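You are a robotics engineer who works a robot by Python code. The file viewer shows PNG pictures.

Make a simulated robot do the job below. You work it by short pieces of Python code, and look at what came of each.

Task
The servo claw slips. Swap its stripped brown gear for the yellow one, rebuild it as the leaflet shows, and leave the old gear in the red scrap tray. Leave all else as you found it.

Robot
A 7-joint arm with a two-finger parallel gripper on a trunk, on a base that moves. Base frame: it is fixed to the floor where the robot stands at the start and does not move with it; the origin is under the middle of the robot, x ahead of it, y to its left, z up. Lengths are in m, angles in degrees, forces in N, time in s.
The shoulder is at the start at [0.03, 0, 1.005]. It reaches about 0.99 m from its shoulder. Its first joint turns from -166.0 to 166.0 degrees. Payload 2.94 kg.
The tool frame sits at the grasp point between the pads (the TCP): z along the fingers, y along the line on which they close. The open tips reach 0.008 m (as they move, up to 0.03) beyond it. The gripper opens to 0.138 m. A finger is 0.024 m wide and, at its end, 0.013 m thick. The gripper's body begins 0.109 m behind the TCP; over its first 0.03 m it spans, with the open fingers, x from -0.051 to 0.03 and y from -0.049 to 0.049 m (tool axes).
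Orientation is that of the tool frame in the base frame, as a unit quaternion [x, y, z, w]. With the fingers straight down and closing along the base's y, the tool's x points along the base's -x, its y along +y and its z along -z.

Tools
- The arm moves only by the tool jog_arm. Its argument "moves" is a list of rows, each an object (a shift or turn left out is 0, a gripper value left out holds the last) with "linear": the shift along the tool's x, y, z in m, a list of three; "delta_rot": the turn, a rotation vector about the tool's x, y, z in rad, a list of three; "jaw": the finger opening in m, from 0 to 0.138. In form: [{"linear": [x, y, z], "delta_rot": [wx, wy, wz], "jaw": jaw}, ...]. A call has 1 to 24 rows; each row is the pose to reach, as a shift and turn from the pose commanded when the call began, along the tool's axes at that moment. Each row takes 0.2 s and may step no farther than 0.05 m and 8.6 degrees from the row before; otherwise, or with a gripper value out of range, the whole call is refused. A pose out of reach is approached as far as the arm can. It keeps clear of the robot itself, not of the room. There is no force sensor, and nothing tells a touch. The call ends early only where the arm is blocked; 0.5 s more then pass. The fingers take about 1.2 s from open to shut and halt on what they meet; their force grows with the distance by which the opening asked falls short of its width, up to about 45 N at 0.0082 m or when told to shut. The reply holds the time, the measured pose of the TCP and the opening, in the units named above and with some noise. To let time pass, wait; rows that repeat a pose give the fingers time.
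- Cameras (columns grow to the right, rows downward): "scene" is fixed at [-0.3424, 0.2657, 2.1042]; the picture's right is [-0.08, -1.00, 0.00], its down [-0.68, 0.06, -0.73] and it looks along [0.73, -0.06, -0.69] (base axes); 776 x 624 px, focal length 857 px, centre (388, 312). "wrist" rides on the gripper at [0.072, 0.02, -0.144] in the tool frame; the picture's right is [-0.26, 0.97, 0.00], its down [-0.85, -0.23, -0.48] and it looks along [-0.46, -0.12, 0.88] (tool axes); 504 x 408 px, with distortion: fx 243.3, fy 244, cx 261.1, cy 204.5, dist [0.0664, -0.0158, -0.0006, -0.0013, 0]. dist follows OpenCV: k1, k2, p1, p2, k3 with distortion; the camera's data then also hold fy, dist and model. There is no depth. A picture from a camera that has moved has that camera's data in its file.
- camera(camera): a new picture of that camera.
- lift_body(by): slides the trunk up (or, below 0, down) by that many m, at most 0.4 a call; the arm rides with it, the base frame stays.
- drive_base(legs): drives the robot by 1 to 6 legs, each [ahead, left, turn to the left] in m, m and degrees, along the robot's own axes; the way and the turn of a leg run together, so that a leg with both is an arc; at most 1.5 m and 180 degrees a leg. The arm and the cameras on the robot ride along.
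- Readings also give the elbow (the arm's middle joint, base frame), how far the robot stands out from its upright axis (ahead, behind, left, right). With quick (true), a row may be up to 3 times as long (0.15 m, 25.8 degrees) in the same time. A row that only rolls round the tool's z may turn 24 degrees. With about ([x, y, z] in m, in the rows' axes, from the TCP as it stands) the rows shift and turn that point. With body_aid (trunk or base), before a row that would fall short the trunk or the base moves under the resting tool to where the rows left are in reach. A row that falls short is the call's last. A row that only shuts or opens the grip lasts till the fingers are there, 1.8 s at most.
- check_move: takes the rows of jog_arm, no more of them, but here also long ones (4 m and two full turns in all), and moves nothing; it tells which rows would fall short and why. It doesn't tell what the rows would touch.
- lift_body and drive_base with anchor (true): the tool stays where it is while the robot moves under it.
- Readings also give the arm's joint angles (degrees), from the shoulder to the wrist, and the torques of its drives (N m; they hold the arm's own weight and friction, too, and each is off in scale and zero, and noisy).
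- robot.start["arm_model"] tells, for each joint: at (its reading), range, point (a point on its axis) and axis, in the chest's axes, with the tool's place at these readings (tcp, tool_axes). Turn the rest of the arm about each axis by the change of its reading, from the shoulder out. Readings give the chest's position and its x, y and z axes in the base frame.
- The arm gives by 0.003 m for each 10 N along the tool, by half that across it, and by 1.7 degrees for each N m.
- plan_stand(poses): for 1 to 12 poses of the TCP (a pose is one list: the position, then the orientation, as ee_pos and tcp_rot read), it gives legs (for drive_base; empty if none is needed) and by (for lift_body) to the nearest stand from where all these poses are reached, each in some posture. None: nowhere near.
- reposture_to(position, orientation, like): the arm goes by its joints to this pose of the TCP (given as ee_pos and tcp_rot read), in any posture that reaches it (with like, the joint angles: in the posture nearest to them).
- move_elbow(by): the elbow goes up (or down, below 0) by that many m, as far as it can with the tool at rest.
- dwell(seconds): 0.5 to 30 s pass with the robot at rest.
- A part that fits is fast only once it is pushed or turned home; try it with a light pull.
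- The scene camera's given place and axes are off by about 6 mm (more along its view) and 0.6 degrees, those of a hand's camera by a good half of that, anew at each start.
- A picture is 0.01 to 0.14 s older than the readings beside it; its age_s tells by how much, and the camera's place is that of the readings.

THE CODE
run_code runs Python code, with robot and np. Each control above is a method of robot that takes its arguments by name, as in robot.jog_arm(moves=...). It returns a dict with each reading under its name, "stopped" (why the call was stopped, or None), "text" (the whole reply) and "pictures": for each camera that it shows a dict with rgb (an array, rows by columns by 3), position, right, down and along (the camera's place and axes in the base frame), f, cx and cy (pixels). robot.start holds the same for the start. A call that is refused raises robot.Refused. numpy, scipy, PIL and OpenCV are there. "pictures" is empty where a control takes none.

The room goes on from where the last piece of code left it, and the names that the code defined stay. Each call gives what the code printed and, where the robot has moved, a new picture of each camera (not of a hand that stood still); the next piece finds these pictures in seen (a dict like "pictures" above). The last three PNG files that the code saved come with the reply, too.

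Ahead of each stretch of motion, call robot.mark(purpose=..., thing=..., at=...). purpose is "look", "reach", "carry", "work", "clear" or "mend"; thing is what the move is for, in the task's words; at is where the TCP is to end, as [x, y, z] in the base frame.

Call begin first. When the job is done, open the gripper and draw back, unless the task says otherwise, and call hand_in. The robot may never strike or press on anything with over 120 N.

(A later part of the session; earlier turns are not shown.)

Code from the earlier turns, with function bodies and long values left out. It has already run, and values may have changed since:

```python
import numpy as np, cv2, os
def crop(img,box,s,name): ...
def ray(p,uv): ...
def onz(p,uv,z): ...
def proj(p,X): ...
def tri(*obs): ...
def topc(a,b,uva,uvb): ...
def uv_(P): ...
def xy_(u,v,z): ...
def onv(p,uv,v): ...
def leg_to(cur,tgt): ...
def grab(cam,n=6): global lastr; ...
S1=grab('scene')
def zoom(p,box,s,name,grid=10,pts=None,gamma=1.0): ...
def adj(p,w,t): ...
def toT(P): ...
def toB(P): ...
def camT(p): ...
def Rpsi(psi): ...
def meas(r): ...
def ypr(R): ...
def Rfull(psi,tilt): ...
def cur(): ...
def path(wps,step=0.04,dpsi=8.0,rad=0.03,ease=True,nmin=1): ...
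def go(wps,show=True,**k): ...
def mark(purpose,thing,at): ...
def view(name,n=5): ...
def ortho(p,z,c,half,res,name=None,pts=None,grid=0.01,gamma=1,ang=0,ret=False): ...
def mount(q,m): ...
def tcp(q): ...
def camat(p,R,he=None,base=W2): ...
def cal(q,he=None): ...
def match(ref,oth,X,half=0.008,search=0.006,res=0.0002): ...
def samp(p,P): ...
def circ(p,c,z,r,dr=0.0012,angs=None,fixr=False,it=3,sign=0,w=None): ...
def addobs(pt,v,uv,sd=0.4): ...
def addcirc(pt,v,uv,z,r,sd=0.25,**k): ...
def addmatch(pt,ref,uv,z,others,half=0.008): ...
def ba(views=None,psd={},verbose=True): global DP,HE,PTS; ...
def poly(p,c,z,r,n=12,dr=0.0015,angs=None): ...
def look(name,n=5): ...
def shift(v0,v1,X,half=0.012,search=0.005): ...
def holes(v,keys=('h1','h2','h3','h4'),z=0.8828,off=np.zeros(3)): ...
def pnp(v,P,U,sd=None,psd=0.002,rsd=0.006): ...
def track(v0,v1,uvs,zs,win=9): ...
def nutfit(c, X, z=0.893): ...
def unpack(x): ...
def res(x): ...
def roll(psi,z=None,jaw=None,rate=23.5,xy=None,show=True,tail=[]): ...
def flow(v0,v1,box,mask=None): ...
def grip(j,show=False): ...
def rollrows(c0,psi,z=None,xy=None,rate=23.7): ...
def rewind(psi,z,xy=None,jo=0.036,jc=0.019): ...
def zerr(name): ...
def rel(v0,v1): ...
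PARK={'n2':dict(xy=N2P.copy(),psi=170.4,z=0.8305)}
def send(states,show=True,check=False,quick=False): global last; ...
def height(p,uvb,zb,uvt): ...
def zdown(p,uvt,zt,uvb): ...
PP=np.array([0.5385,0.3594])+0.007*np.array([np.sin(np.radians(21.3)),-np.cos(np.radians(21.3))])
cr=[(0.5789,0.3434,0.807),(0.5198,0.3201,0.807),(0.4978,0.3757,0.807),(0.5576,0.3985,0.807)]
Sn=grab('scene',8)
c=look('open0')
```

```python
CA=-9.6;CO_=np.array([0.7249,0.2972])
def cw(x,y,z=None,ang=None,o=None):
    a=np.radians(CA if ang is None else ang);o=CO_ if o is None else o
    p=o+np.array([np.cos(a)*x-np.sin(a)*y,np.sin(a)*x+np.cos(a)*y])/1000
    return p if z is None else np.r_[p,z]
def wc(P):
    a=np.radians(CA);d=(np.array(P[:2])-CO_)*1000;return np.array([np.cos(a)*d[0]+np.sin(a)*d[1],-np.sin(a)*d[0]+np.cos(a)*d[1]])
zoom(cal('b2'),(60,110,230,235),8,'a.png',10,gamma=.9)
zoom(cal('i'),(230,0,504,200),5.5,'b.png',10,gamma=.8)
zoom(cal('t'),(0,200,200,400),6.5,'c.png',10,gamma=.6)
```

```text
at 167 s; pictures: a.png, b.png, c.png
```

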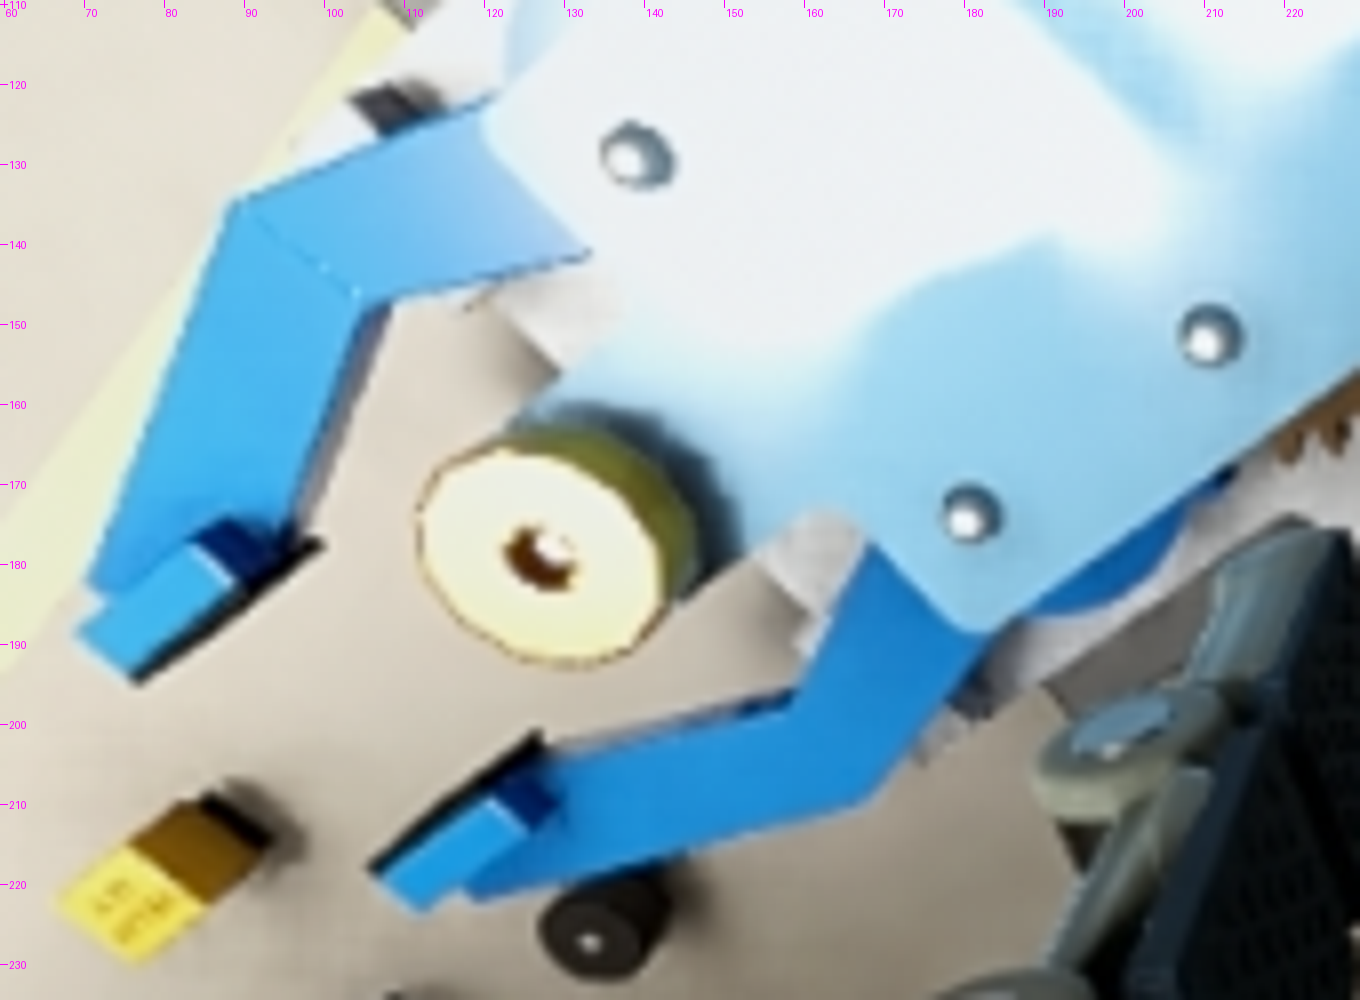

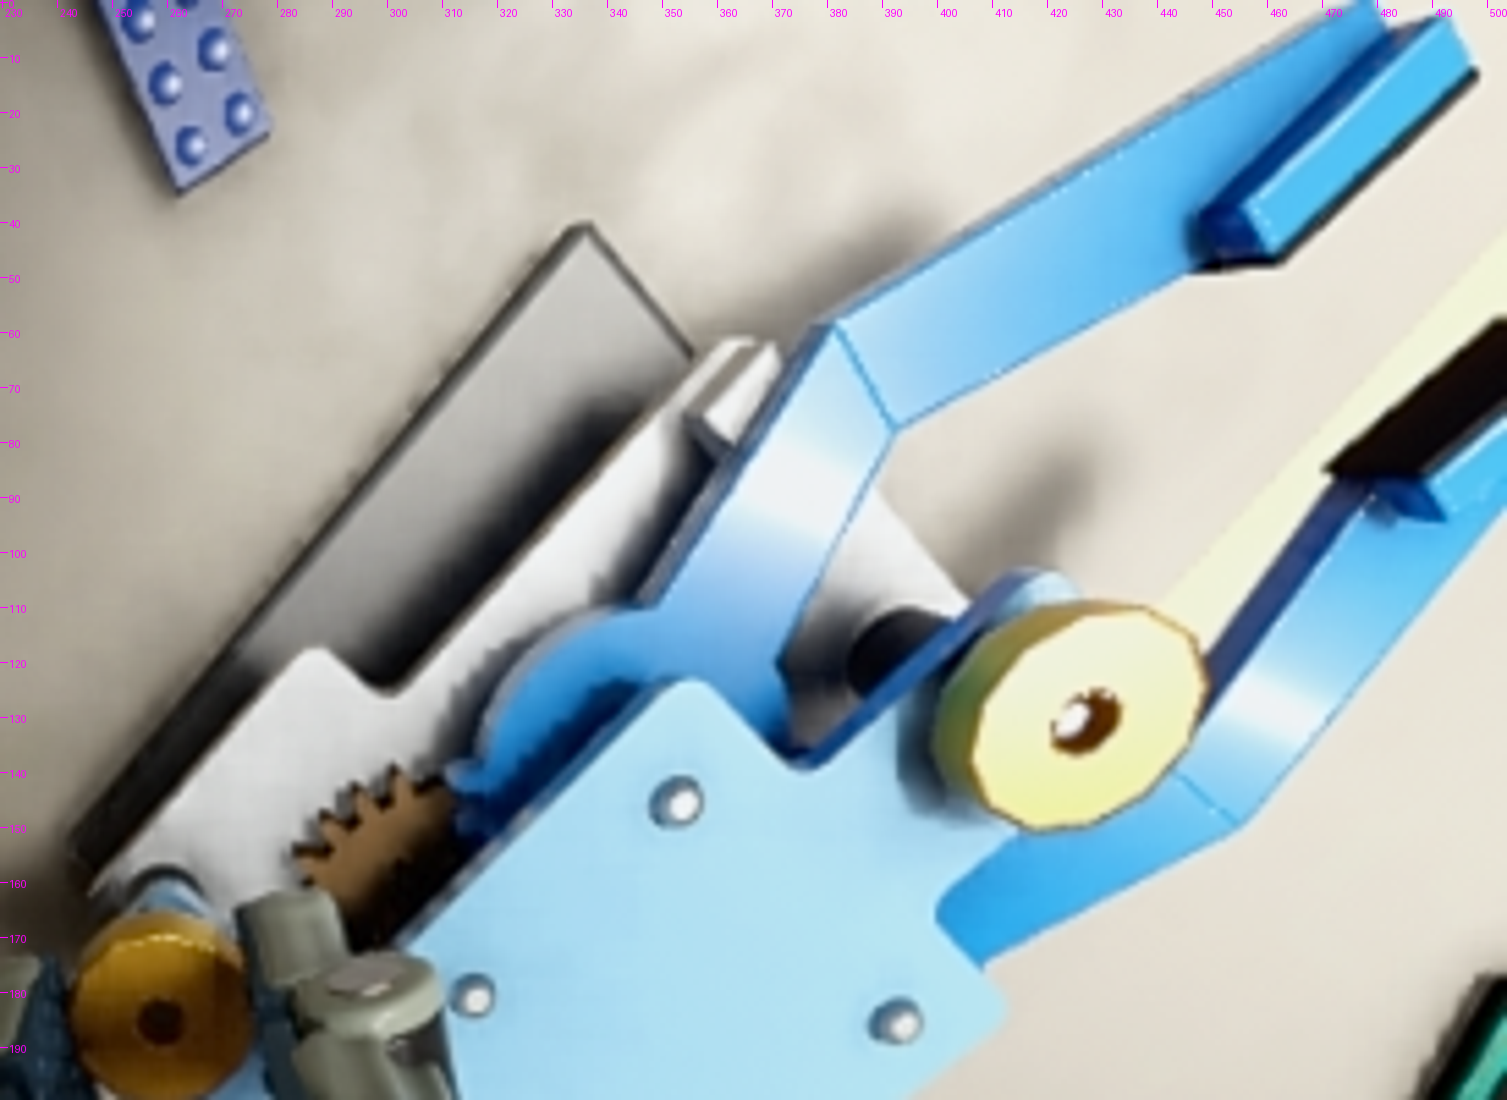

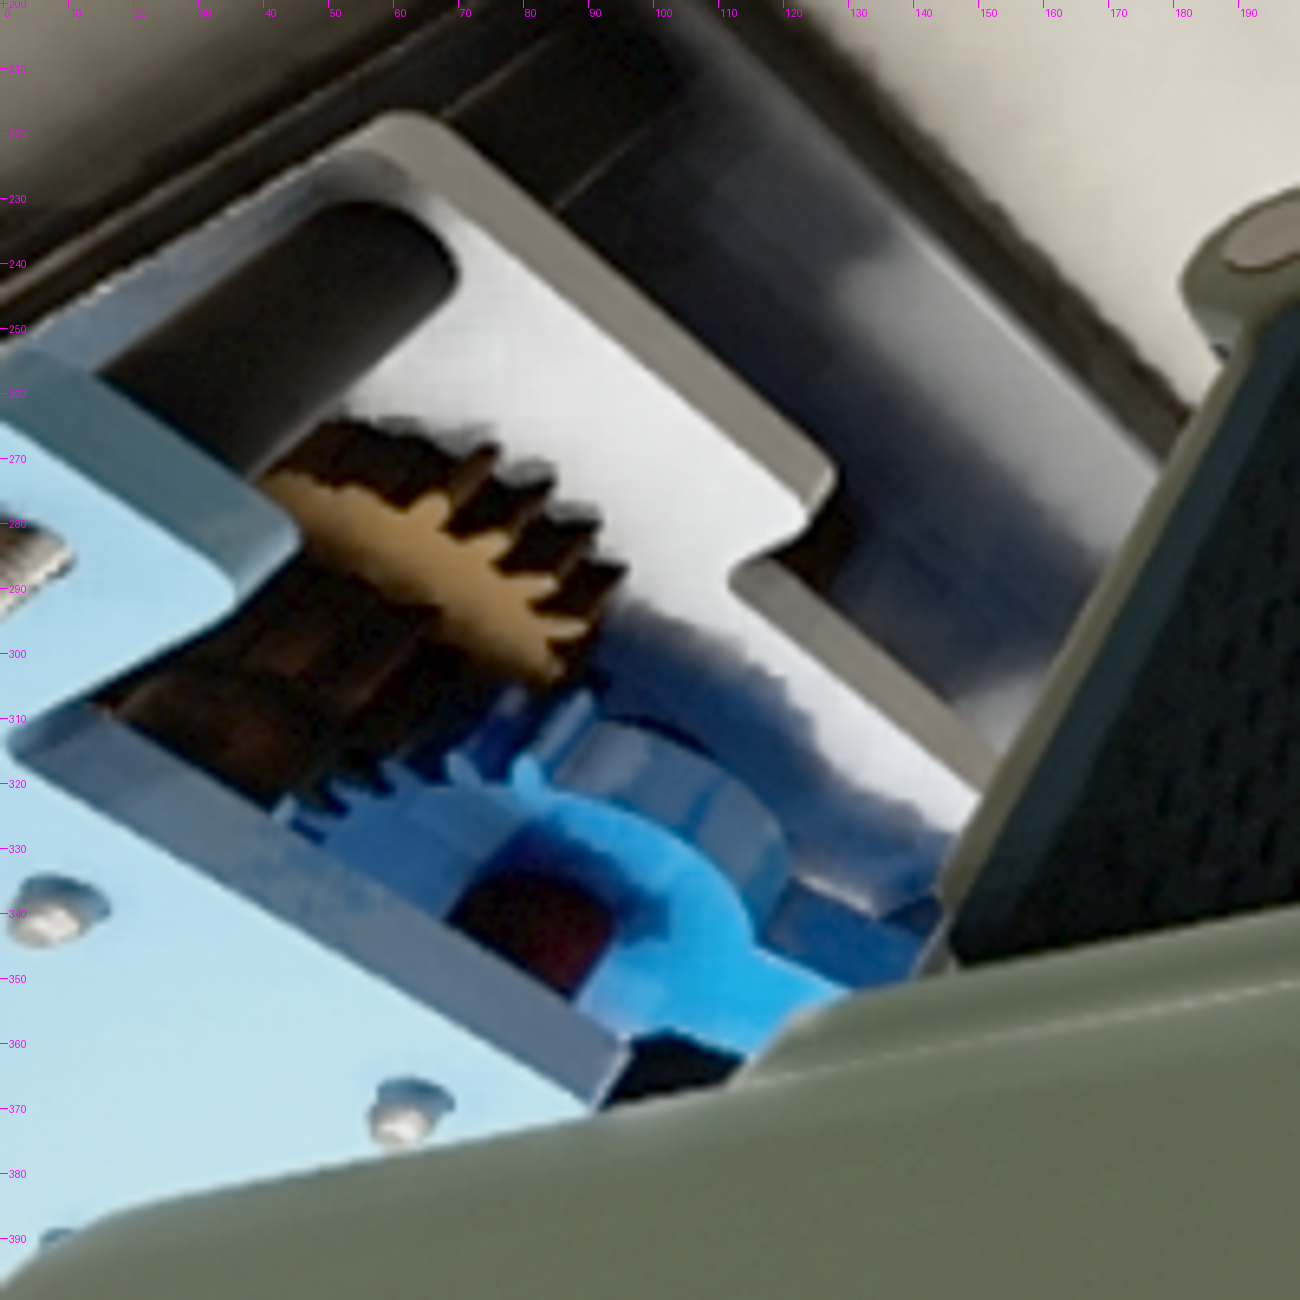

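```python
co0=cal('open0');ci=cal('i');cb=cal('b2');ct=cal('t');ca=cal('a')
def show(n,r): print(n,r[0],wc(r[0]).round(1),r[1])
show('kink outer',tri((co0,(188.7,79.3)),(ci,(381,58.3)),(cb,(168,210)),(ca,(216,69.7))))
show('kink inner',tri((co0,(208,77)),(ci,(392.3,78)),(cb,(159,198.3)),(ca,(233.7,69.8))))
show('root outer',tri((co0,(214.3,120.5)),(ci,(349,110)),(ct,(115.5,345))))
show('root inner',tri((co0,(231,107.5)),(ci,(371.5,120.5))))
show('Lkink outer',tri((co0,(305.5,42.5)),(ci,(455,150)),(cb,(88.3,134.5))))
show('pad tip',tri((ci,(491.5,3)),(cb,(111.8,223.8))))
show('pad root',tri((ci,(456,38.5)),(cb,(125.5,213.3))))
show('arm tip',tri((ci,(478,-2)),(cb,(119,222.2))))
show('mid corner',tri((co0,(203.5,158.5)),(ci,(287,117.5)),(ct,(123.5,280))))
show('tooth last',tri((co0,(222.3,157.2)),(ci,(310.5,138.7)),(ct,(79.5,316))))
zf=0.8655
print('finger thick',height(ct,(115.5,345),zf,(121.5,334.5)),height(ct,(79.5,316),zf,(89,305.5)))
for nm,(a_,b_,c_) in dict(t1=((223,165.8),(301.5,141),(89.5,295.5)),t2=((223.5,172.5),(294.5,144),(85.5,289)),t3=((226,178.7),(288,149.5),(78.5,281.5))).items():
    show(nm,tri((co0,a_),(ct,c_)))
print(height(ct,(85.5,289),0.854,(92,280)))
```

```text
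kink outer [0.7632 0.2407 0.8663] [ 47.2 -49.3] [0.59, 0.4, 0.73, 1.0]
kink inner [0.7483 0.2452 0.8656] [ 31.8 -47.4] [0.29, 0.43, 1.09, 0.8]
root outer [0.7601 0.2756 0.8653] [ 38.3 -15.4] [0.13, 0.47, 0.46]
root inner [0.7416 0.2724 0.8674] [ 20.6 -21.7] [0.15, 0.15]
Lkink outer [0.6698 0.2567 0.8663] [-47.6 -49.1] [0.36, 0.44, 0.13]
pad tip [0.732  0.1929 0.876 ] [  24.4 -101.6] [0.23, 0.23]
pad root [0.735  0.2134 0.8755] [ 24.  -80.9] [0.33, 0.33]
arm tip [0.7359 0.1905 0.8662] [  28.6 -103.4] [0.33, 0.33]
mid corner [0.7933 0.3044 0.847 ] [66.2 18.5] [0.21, 0.54, 0.43]
tooth last [0.7705 0.3076 0.8651] [43.3 17.8] [0.76, 1.94, 2.0]
finger thick (array([0.7605, 0.2762, 0.8655]), np.float64(0.857795775243561)) (array([0.769 , 0.3091, 0.8655]), np.float64(0.8572081194195091))
t1 [0.7763 0.3151 0.8568] [47.6 26.2] [1.79, 1.79]
t2 [0.7793 0.3207 0.8569] [49.7 32.3] [2.49, 2.49]
t3 [0.7805 0.3275 0.8561] [49.8 39.1] [2.89, 2.89]
(array([0.7764, 0.3179, 0.854 ]), np.float64(0.8464001053685508))
at 167 s; pictures: none, as the robot has not moved
```

```python
def circs(c,items):
    o={}
    for k,(X,z,r) in items.items():
        try:
            Y,rr,e,ok=circ(c,X,z,r,dr=0.001);o[k]=Y;print(k,Y,wc(Y).round(2),'d',round(rr*2000,2),round(e*1000,2),round(ok,2))
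        except Exception as ex: print(k,'fail')
    return o
o=circs(co0,dict(sR=(cw(24,0),0.876,0.0078),sL=(cw(-24,0),0.876,0.0078),hub=(cw(24,36),0.876,0.0075),b3=(cw(0,-36),0.8768,0.007)))
ortho(co0,0.8657,cw(10,10),0.055,0.0001,'a.png',gamma=.75,ang=CA)
ortho(co0,0.856,cw(10,30),0.045,0.00009,'b.png',gamma=.65,ang=CA)
SR=cw(24,0)
mark('reach','red spacer on the right axle',[*SR,0.8975])
send(path([[*SR,0.93,-9.6,0.045],[*SR,0.92,-9.6,0.03]],step=0.012)+[[*SR,0.92,-9.6,0.028]])
c=look('sp0')
o=circs(c,dict(sR=(cw(24,0),0.876,0.0078),sL=(cw(-24,0),0.876,0.0078),b3=(cw(0,-36),0.8768,0.007)))
zoom(c,(180,90,360,270),6.5,'c.png',10,gamma=.8)
```

```text
sR [0.7482 0.2929 0.876 ] [23.7 -0.4] d 15.88 0.05 1.0
sL [0.7013 0.3011 0.876 ] [-23.93  -0.09] d 15.8 0.09 1.0
hub [0.7541 0.3279 0.876 ] [23.72 35.14] d 15.09 0.08 1.0
b3 [0.7187 0.2618 0.8768] [ -0.2  -35.95] d 14.11 0.07 1.0
t 169.5 cmd [ 0.7486  0.2932  0.92   -9.6   ] err mm [-0.8 -2.3 -0.9] rpy [ 0.15  0.06 -9.55] w 0.0284 stop None 
  q [16.6, 24.7, 17.0, 93.0, -7.9, 63.4, 12.3] tau [0.12, -15.99, 0.98, -7.01, 0.08, 0.0, -0.12]
sp0 tcp [0.7472 0.2908 0.9196] err [-1.34 -2.36 -0.38] rpy [ 0.06 -0.11 -9.77] w 0.0284
sR [0.7482 0.2919 0.876 ] [23.84 -1.36] d 15.92 0.11 1.0
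sL [0.7012 0.3001 0.876 ] [-23.9   -1.06] d 15.74 0.1 1.0
b3 [0.7186 0.2607 0.8768] [ -0.08 -37.04] d 14.03 0.07 1.0
at 169 s; pictures: scene, wrist, a.png, b.png, c.png
```

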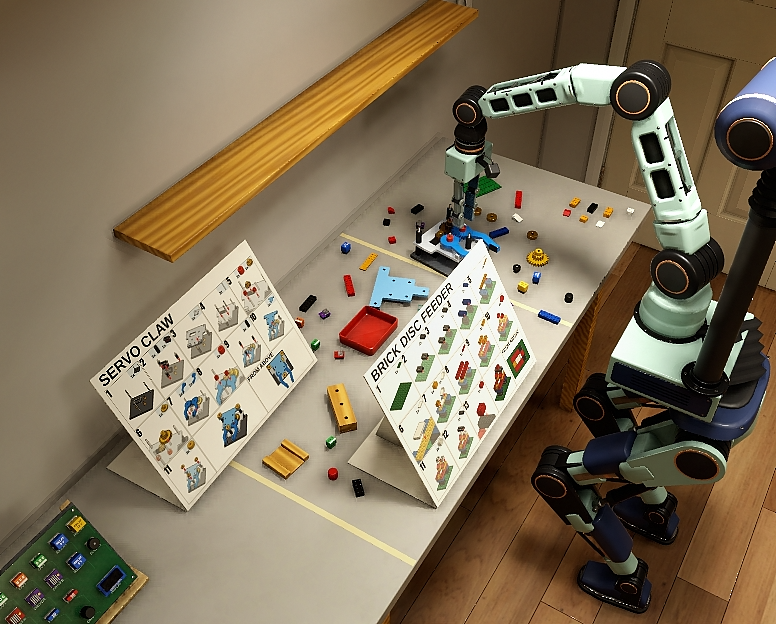

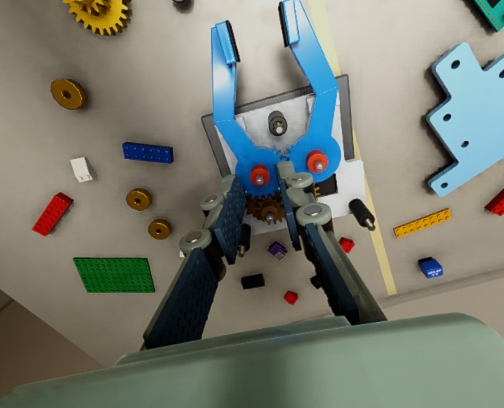

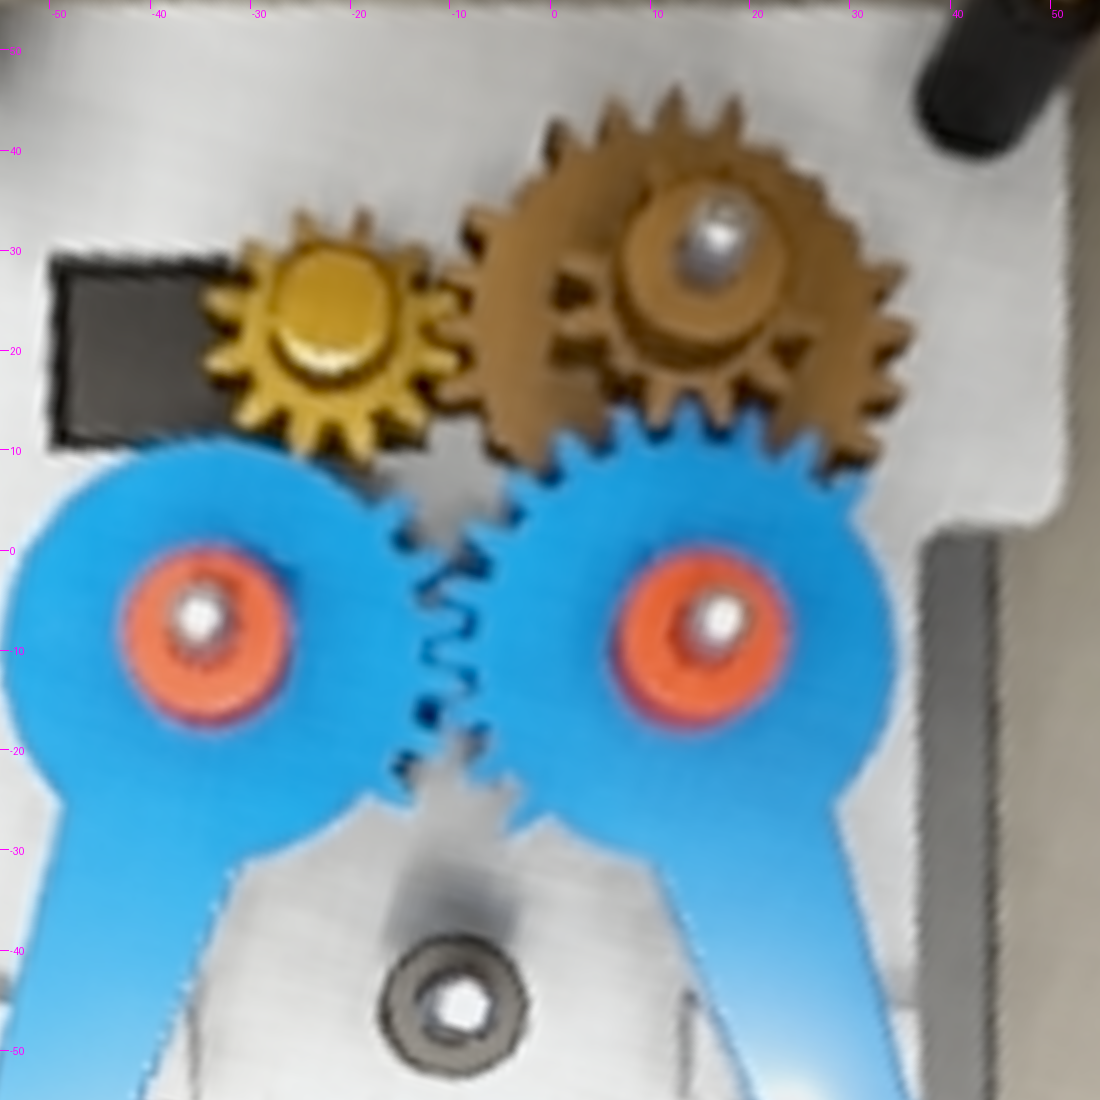

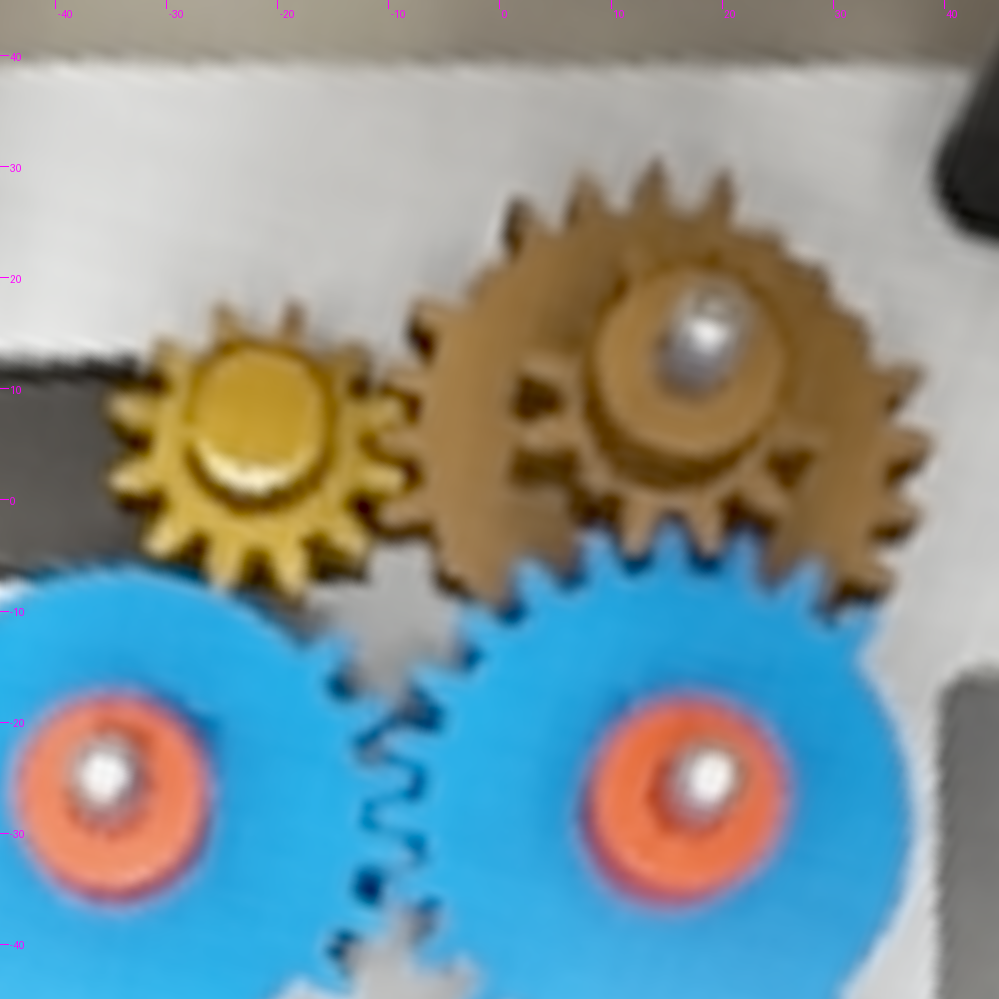

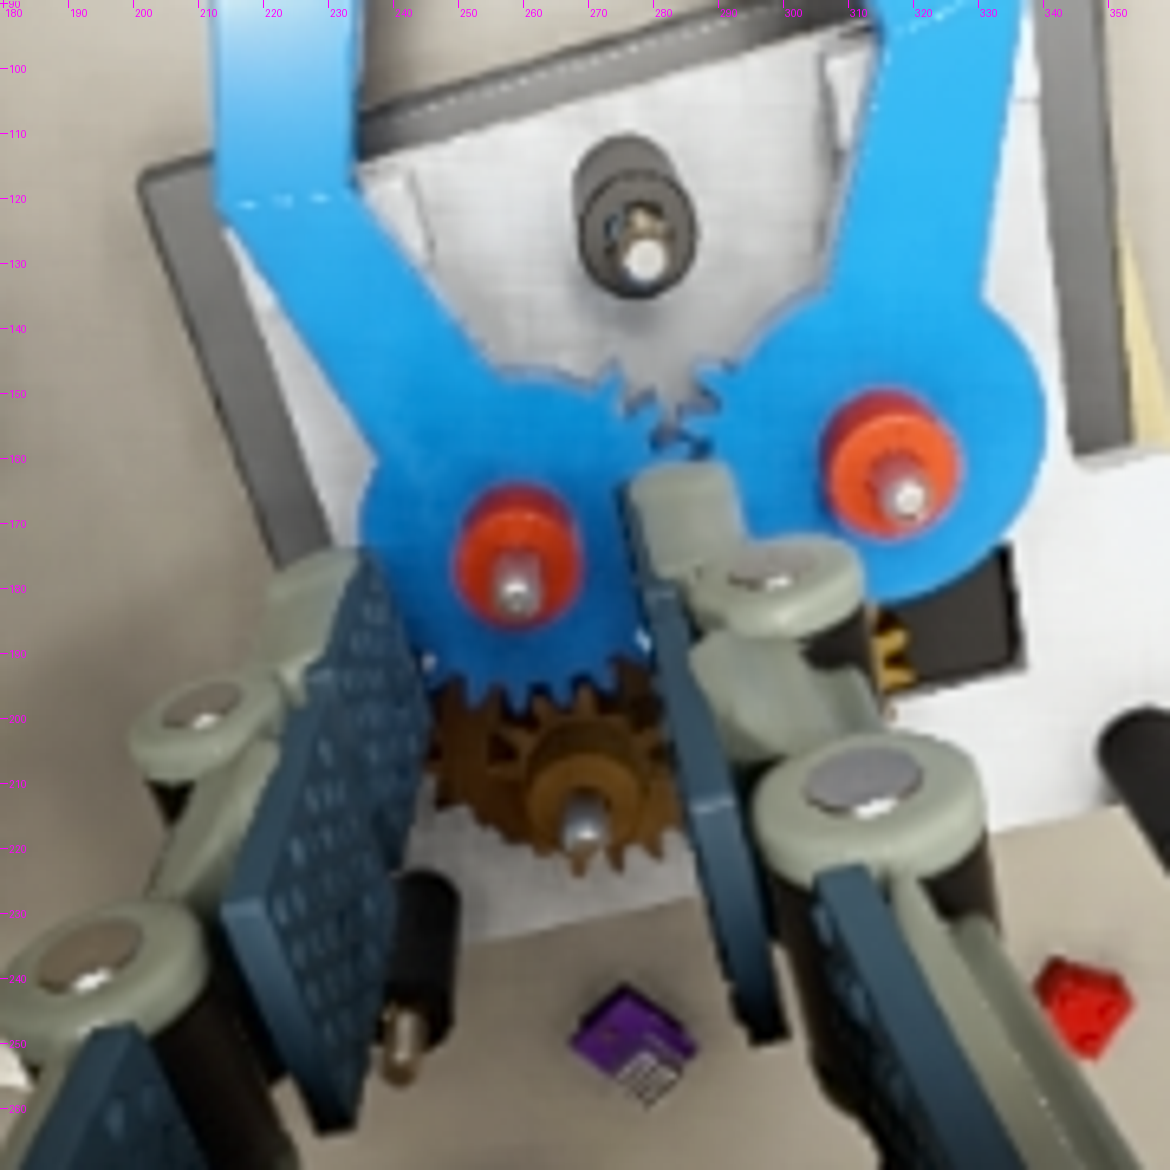

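```python
SR=np.array([0.7486,0.2933])
send([[*SR,0.912,-9.6,0.028],[*SR,0.902,-9.6,0.027],[*SR,0.8978,-9.6,0.025],[*SR,0.8978,-9.6,0.011]])
c=look('sp1')
o=circs(c,dict(sR=(cw(24,0),0.876,0.0078),sL=(cw(-24,0),0.876,0.0078),b3=(cw(0,-36),0.8768,0.007)))
zoom(c,(200,110,340,240),8,'c.png',10,gamma=.7)
```

```text
t 170.9 cmd [ 0.7486  0.2933  0.8978 -9.6   ] err mm [-0.4 -0.9  0.8] rpy [ 0.   0.  -9.7] w 0.0162 stop None 
  q [16.3, 26.2, 16.6, 94.7, -8.4, 60.3, 12.7] tau [0.31, -16.2, 1.02, -6.95, 0.08, -0.01, -0.08]
sp1 tcp [0.747  0.2915 0.8989] err [-1.59 -1.75  1.08] rpy [ 0.12 -0.1  -9.88] w 0.0162
sR [0.7479 0.2928 0.876 ] [23.39 -0.47] d 15.16 0.31 1.0
sL [0.7008 0.3016 0.876 ] [-24.54   0.35] d 15.99 0.05 1.0
b3 [0.7184 0.2617 0.8768] [ -0.5  -36.04] d 14.09 0.05 1.0
at 171 s; pictures: scene, wrist, c.png
```

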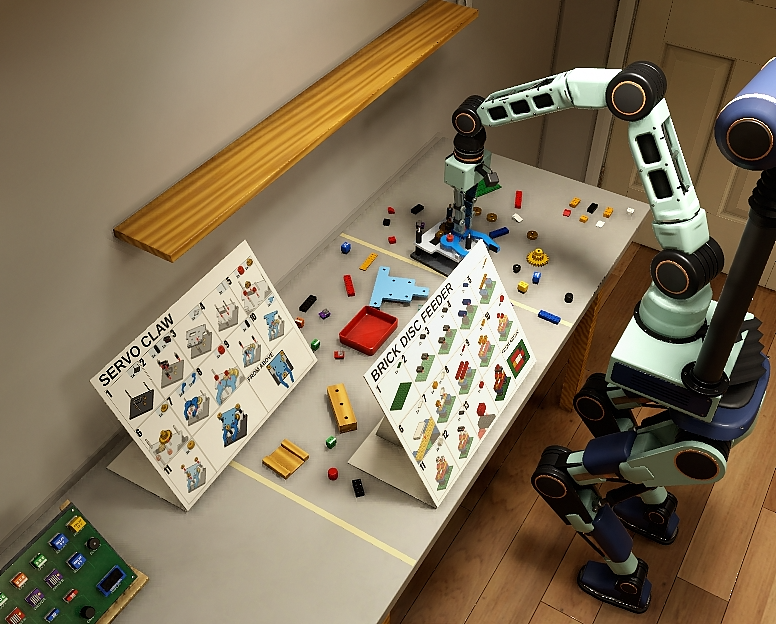

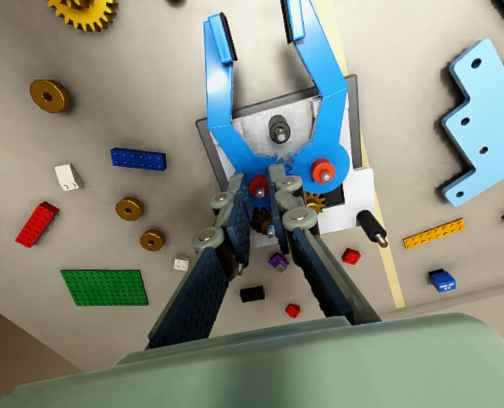

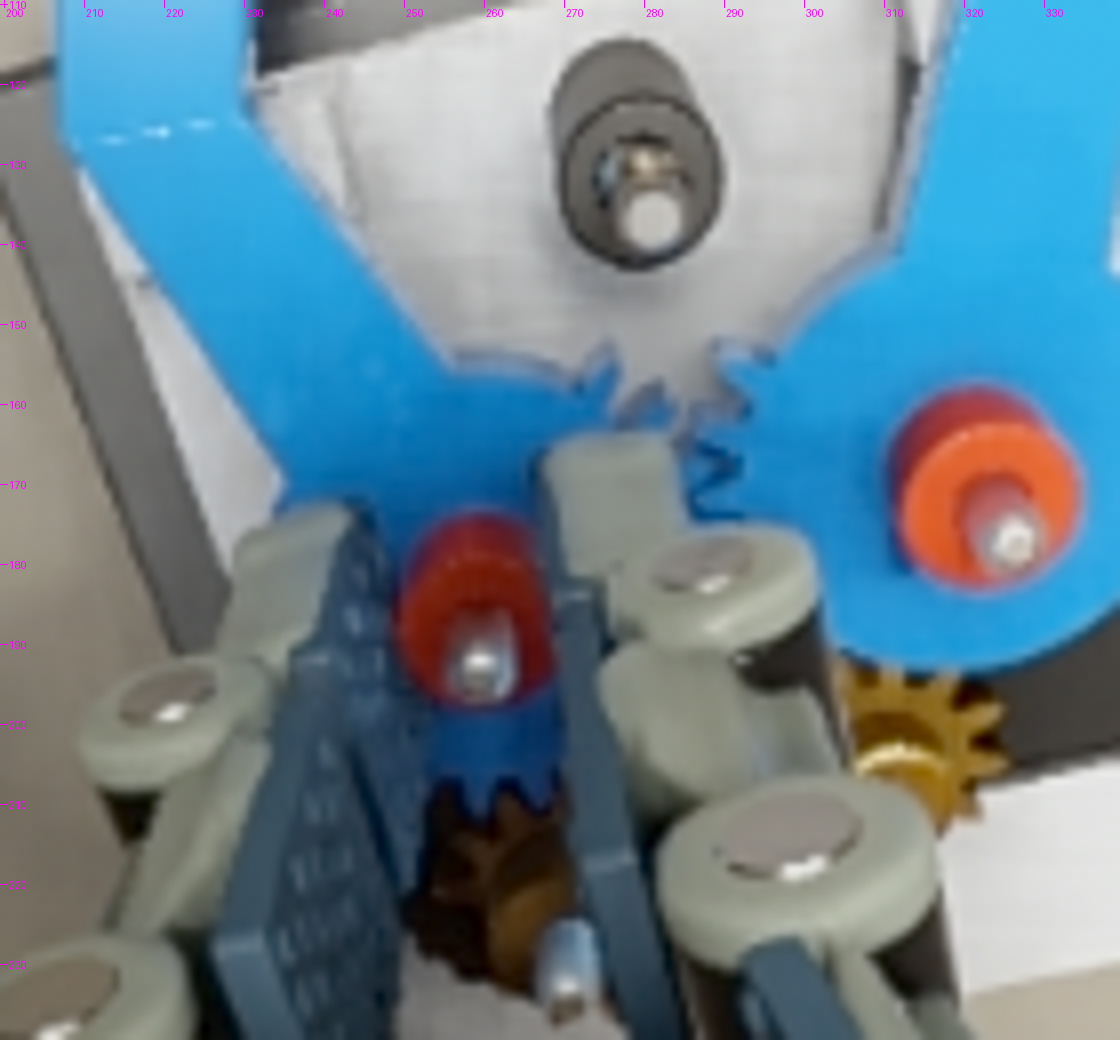

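```python
SP=np.array([0.825,0.195]);SR=np.array([0.7482,0.2927])
mark('carry','red spacer',[*SP,0.8305])
st=[[*SR,z,-9.6,0.011] for z in(0.900,0.905,0.912,0.921)]
send(st,show=False);c=look('sp2')
zoom(c,(200,110,340,240),8,'c.png',10,gamma=.7)
go([[*SR,0.94],[0.81,0.21,0.935],[*SP,0.89],[*SP,0.842],[*SP,0.8302]],step=0.028,rad=0.02)
print(zerr('sp3'))
```

```text
sp2 tcp [0.7471 0.2906 0.9226] err [-1.14 -2.07  1.64] rpy [ 0.1  -0.06 -9.89] w 0.0162
t 174.4 cmd [ 0.825   0.195   0.8302 -9.6   ] err mm [ 0.  -1.2  1.2] rpy [-0.04 -0.11 -9.7 ] w 0.0162 stop None 
  q [28.1, 20.2, 15.1, 116.6, -7.5, 44.0, 1.3] tau [0.37, -13.89, 0.63, -5.57, 0.04, 0.05, -0.07]
sp3 tcp [0.8257 0.1935 0.8316] err [ 0.66 -1.5   1.36] rpy [ 0.18 -0.09 -9.8 ] w 0.0162
1.27803935327786
at 174 s; pictures: scene, wrist, c.png
```

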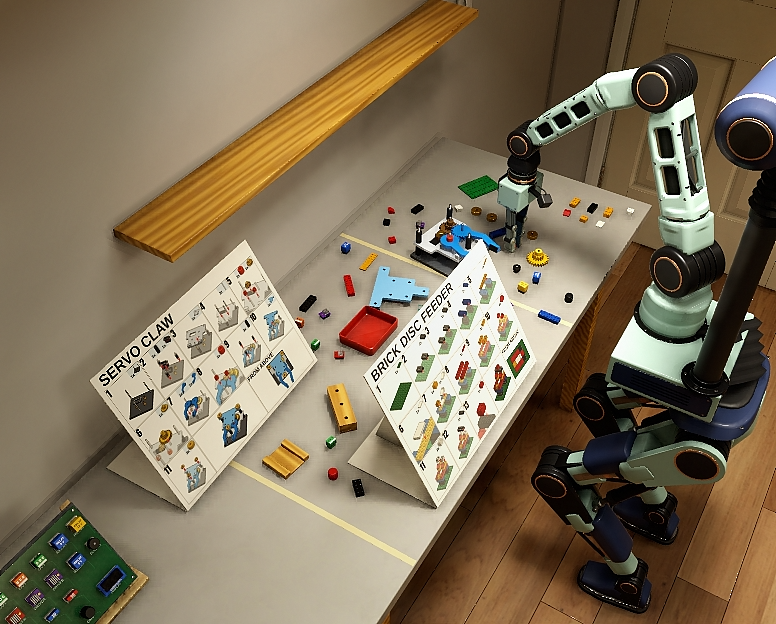

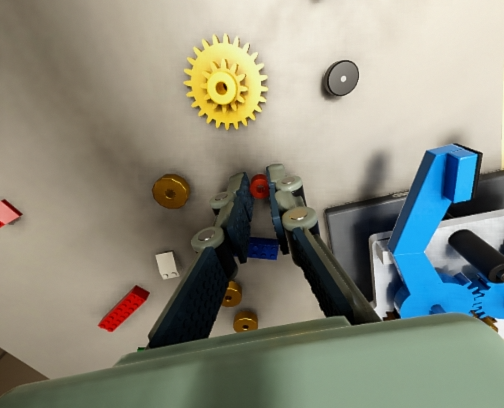

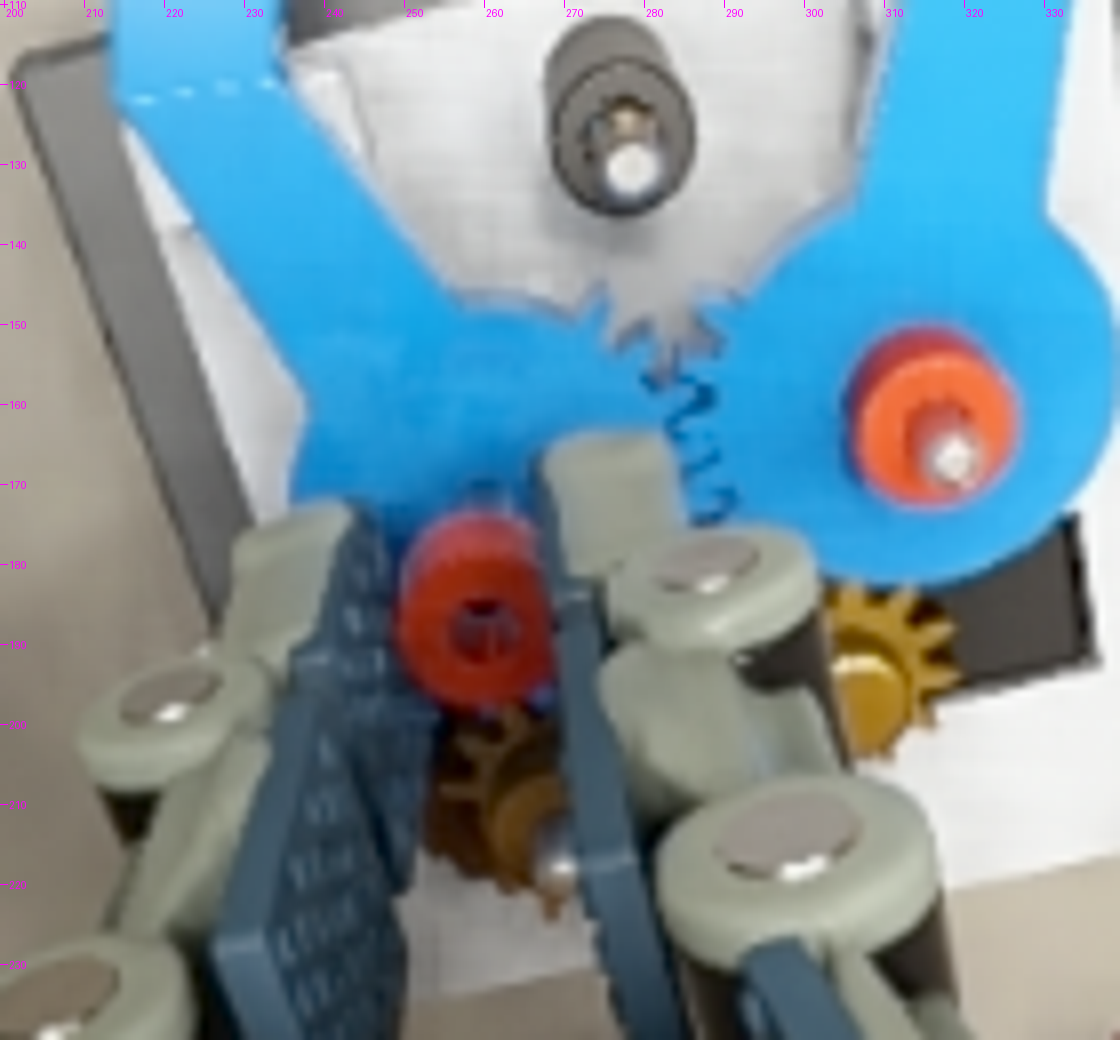

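```python
c=cal('sp3')
Y=onz(c,(221.5,88),0.8255);print(Y)
X,r,e,ok=circ(c,Y,0.8255,0.0033,dr=0.0012);print(X,r,e,ok)
X2,r,e,ok=circ(c,X,0.8255,0.0075,dr=0.0012);print(X2,r,e,ok)
def phase(p,cen,z,r0,r1,n,angs=None,w=(1,1,-2)):
    A=np.radians(np.arange(0,360,1.) if angs is None else np.array(angs,float));rs=np.linspace(r0,r1,5)
    P=(np.array(cen[:2])+rs[None,:,None]*np.stack([np.cos(A),np.sin(A)],1)[:,None,:]).reshape(-1,2)
    I=(samp(p,np.c_[P,np.full(len(P),z)])@np.array(w,float)).reshape(len(A),-1).mean(1)
    B=np.c_[np.ones(len(A)),np.cos(A),np.sin(A),np.cos(n*A),np.sin(n*A)];x=np.linalg.lstsq(B,I,rcond=None)[0]
    return round(np.degrees(np.arctan2(x[4],x[3]))/n%(360/n),2),round(np.hypot(x[3],x[4]),1)
print('wheel',phase(c,X,0.8055,0.0232,0.025,24),'pinion',phase(c,X,0.8155,0.011,0.013,12,w=(1,1,1)))
ph=np.radians(np.arange(0,360,15))
ortho(c,0.8155,X,0.035,0.00007,'a.png',gamma=1.3,pts=[X])
print('hub top',tri((c,proj(c,X)),(cal('v1620'),(441.5,109))),tri((c,proj(c,X)),(cal('w'),(281,286.5))))
ortho(cal('sp1'),0.8657,cw(20,-45),(0.06,0.07),0.00012,'b.png',gamma=.8,ang=CA)
zoom(c,(360,130,504,330),6,'c.png',10,gamma=.8)
```

```text
[0.8165 0.1251 0.8255]
[0.8168 0.125  0.8255] 0.0031636174878534504 4.993474517682927e-05 1.0
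[0.8168 0.1251 0.8255] 0.007865596628252758 0.00010229882590476105 1.0
wheel (np.float64(2.0), np.float64(79.0)) pinion (np.float64(2.65), np.float64(104.2))
hub top (array([0.815 , 0.1251, 0.8308]), [0.97, 0.97]) (array([0.8164, 0.1248, 0.8286]), [0.23, 0.23])
at 174 s; pictures: a.png, b.png, c.png
```

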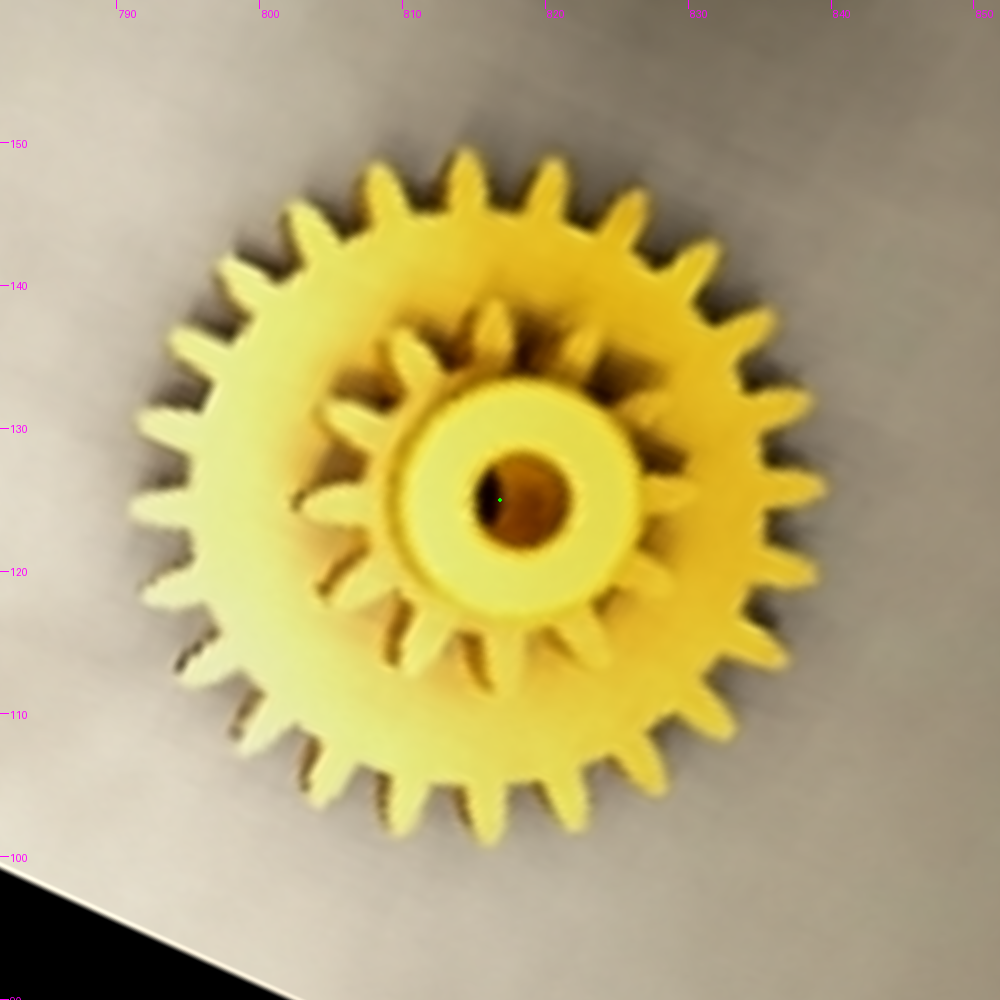

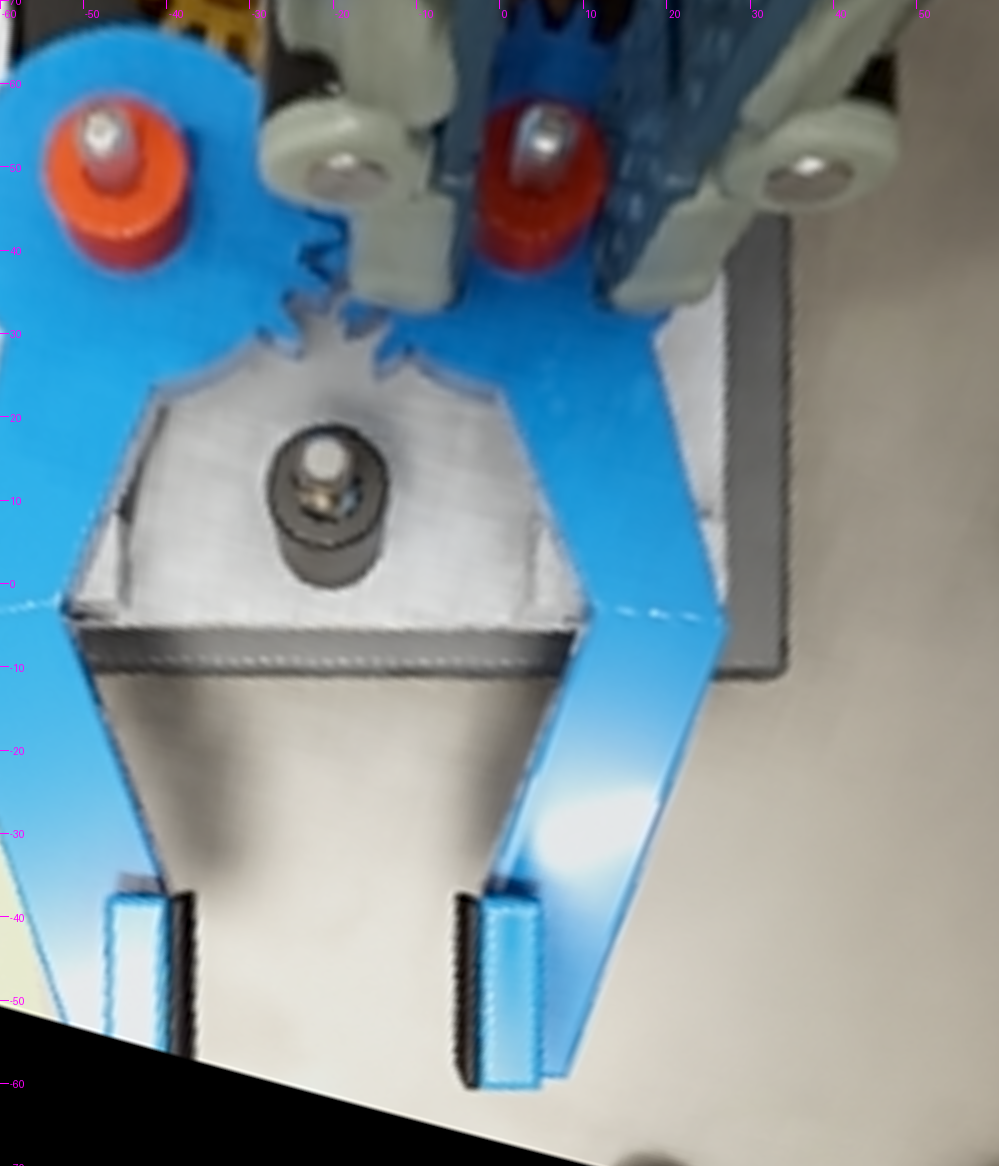

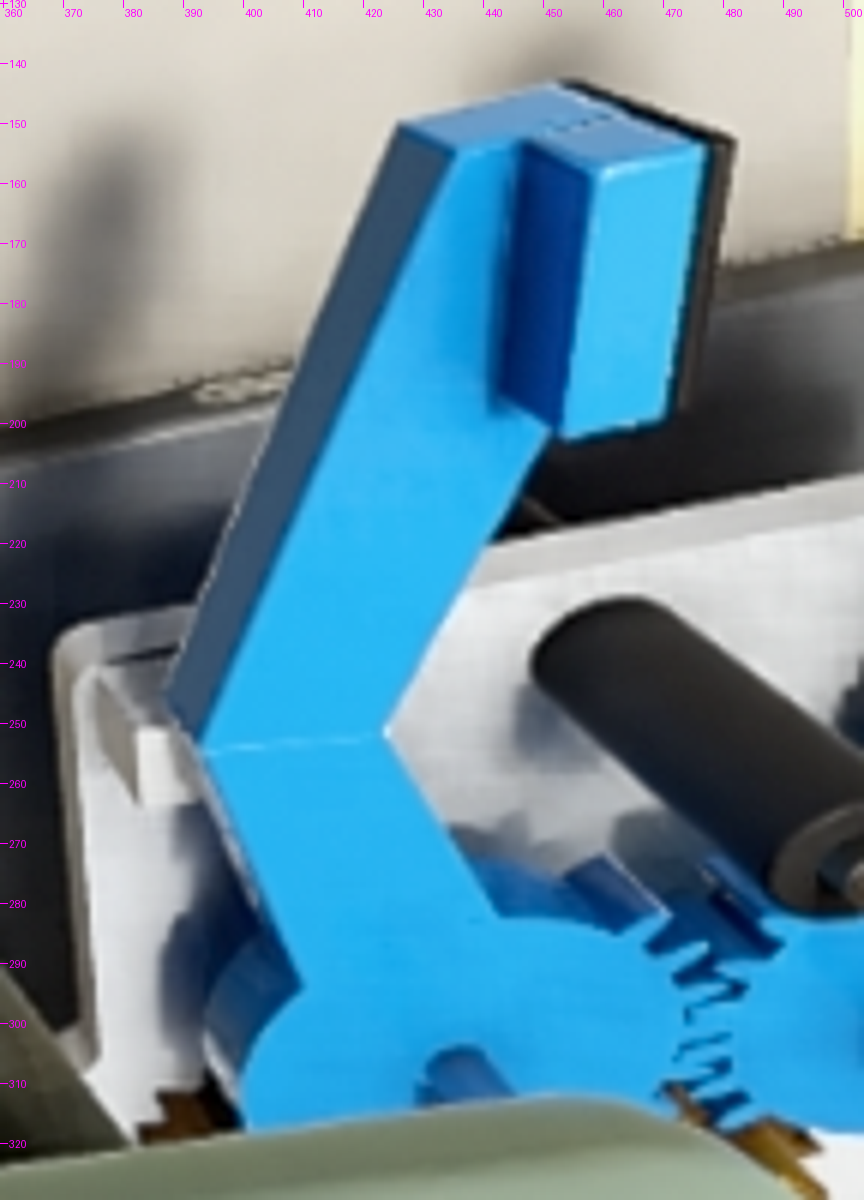

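```python
PARK['spacer']=dict(xy=SP.copy(),psi=-9.6,z=0.831);YG=np.array([0.8166,0.1250])
mark('clear','red spacer',[*SP,0.87])
send([[*SP,0.8306,-9.6,0.028]],show=False);c=look('sp4')
FG=cw(32.76,-68.15);print(FG)
mark('reach','right claw finger',[*FG,0.889])
st=path([[*SP,0.855,-9.6,0.028],[*SP,0.93,40,0.028],[*FG,0.94,140,0.025],[*FG,0.924,151.2,0.025]],step=0.025,dpsi=14,rad=0.02)
send(st+[st[-1]],quick=True)
c=look('f0')
CF=dict(sL=(cw(-24,0),0.876,0.0079),b3=(cw(0,-36),0.8768,0.007),hub=(cw(24,36),0.876,0.0077))
o=circs(c,CF)
ortho(c,0.8657,cw(20,-25),(0.06,0.085),0.00014,'b.png',gamma=.8,ang=CA,pts=[cw(32.76,-68.15),cw(24,0)])
```

```text
sp4 tcp [0.8262 0.1942 0.8314] err [ 1.22 -0.79  0.79] rpy [ 0.06 -0.03 -9.77] w 0.0276
[0.7458 0.2245]
t 178.5 cmd [  0.7458   0.2245   0.924  151.2   ] err mm [-1.1 -0.3 -0.7] rpy [ -0.02  -0.11 151.32] w 0.0254 stop None 
  q [40.2, 17.8, 43.0, 107.3, -14.0, 60.1, -142.8] tau [0.33, -12.03, 1.87, -6.67, 0.17, -0.11, -0.07]
f0 tcp [0.7452 0.2237 0.9236] err [-0.63 -0.88 -0.43] rpy [ -0.05  -0.08 151.29] w 0.0254
sL [0.7009 0.3007 0.876 ] [-24.24  -0.52] d 15.84 0.07 1.0
b3 [0.7182 0.261  0.8768] [ -0.6  -36.83] d 13.68 0.21 1.0
hub [0.7541 0.3279 0.876 ] [23.69 35.11] d 15.8 0.11 1.0
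at 178 s; pictures: scene, wrist, b.png
```

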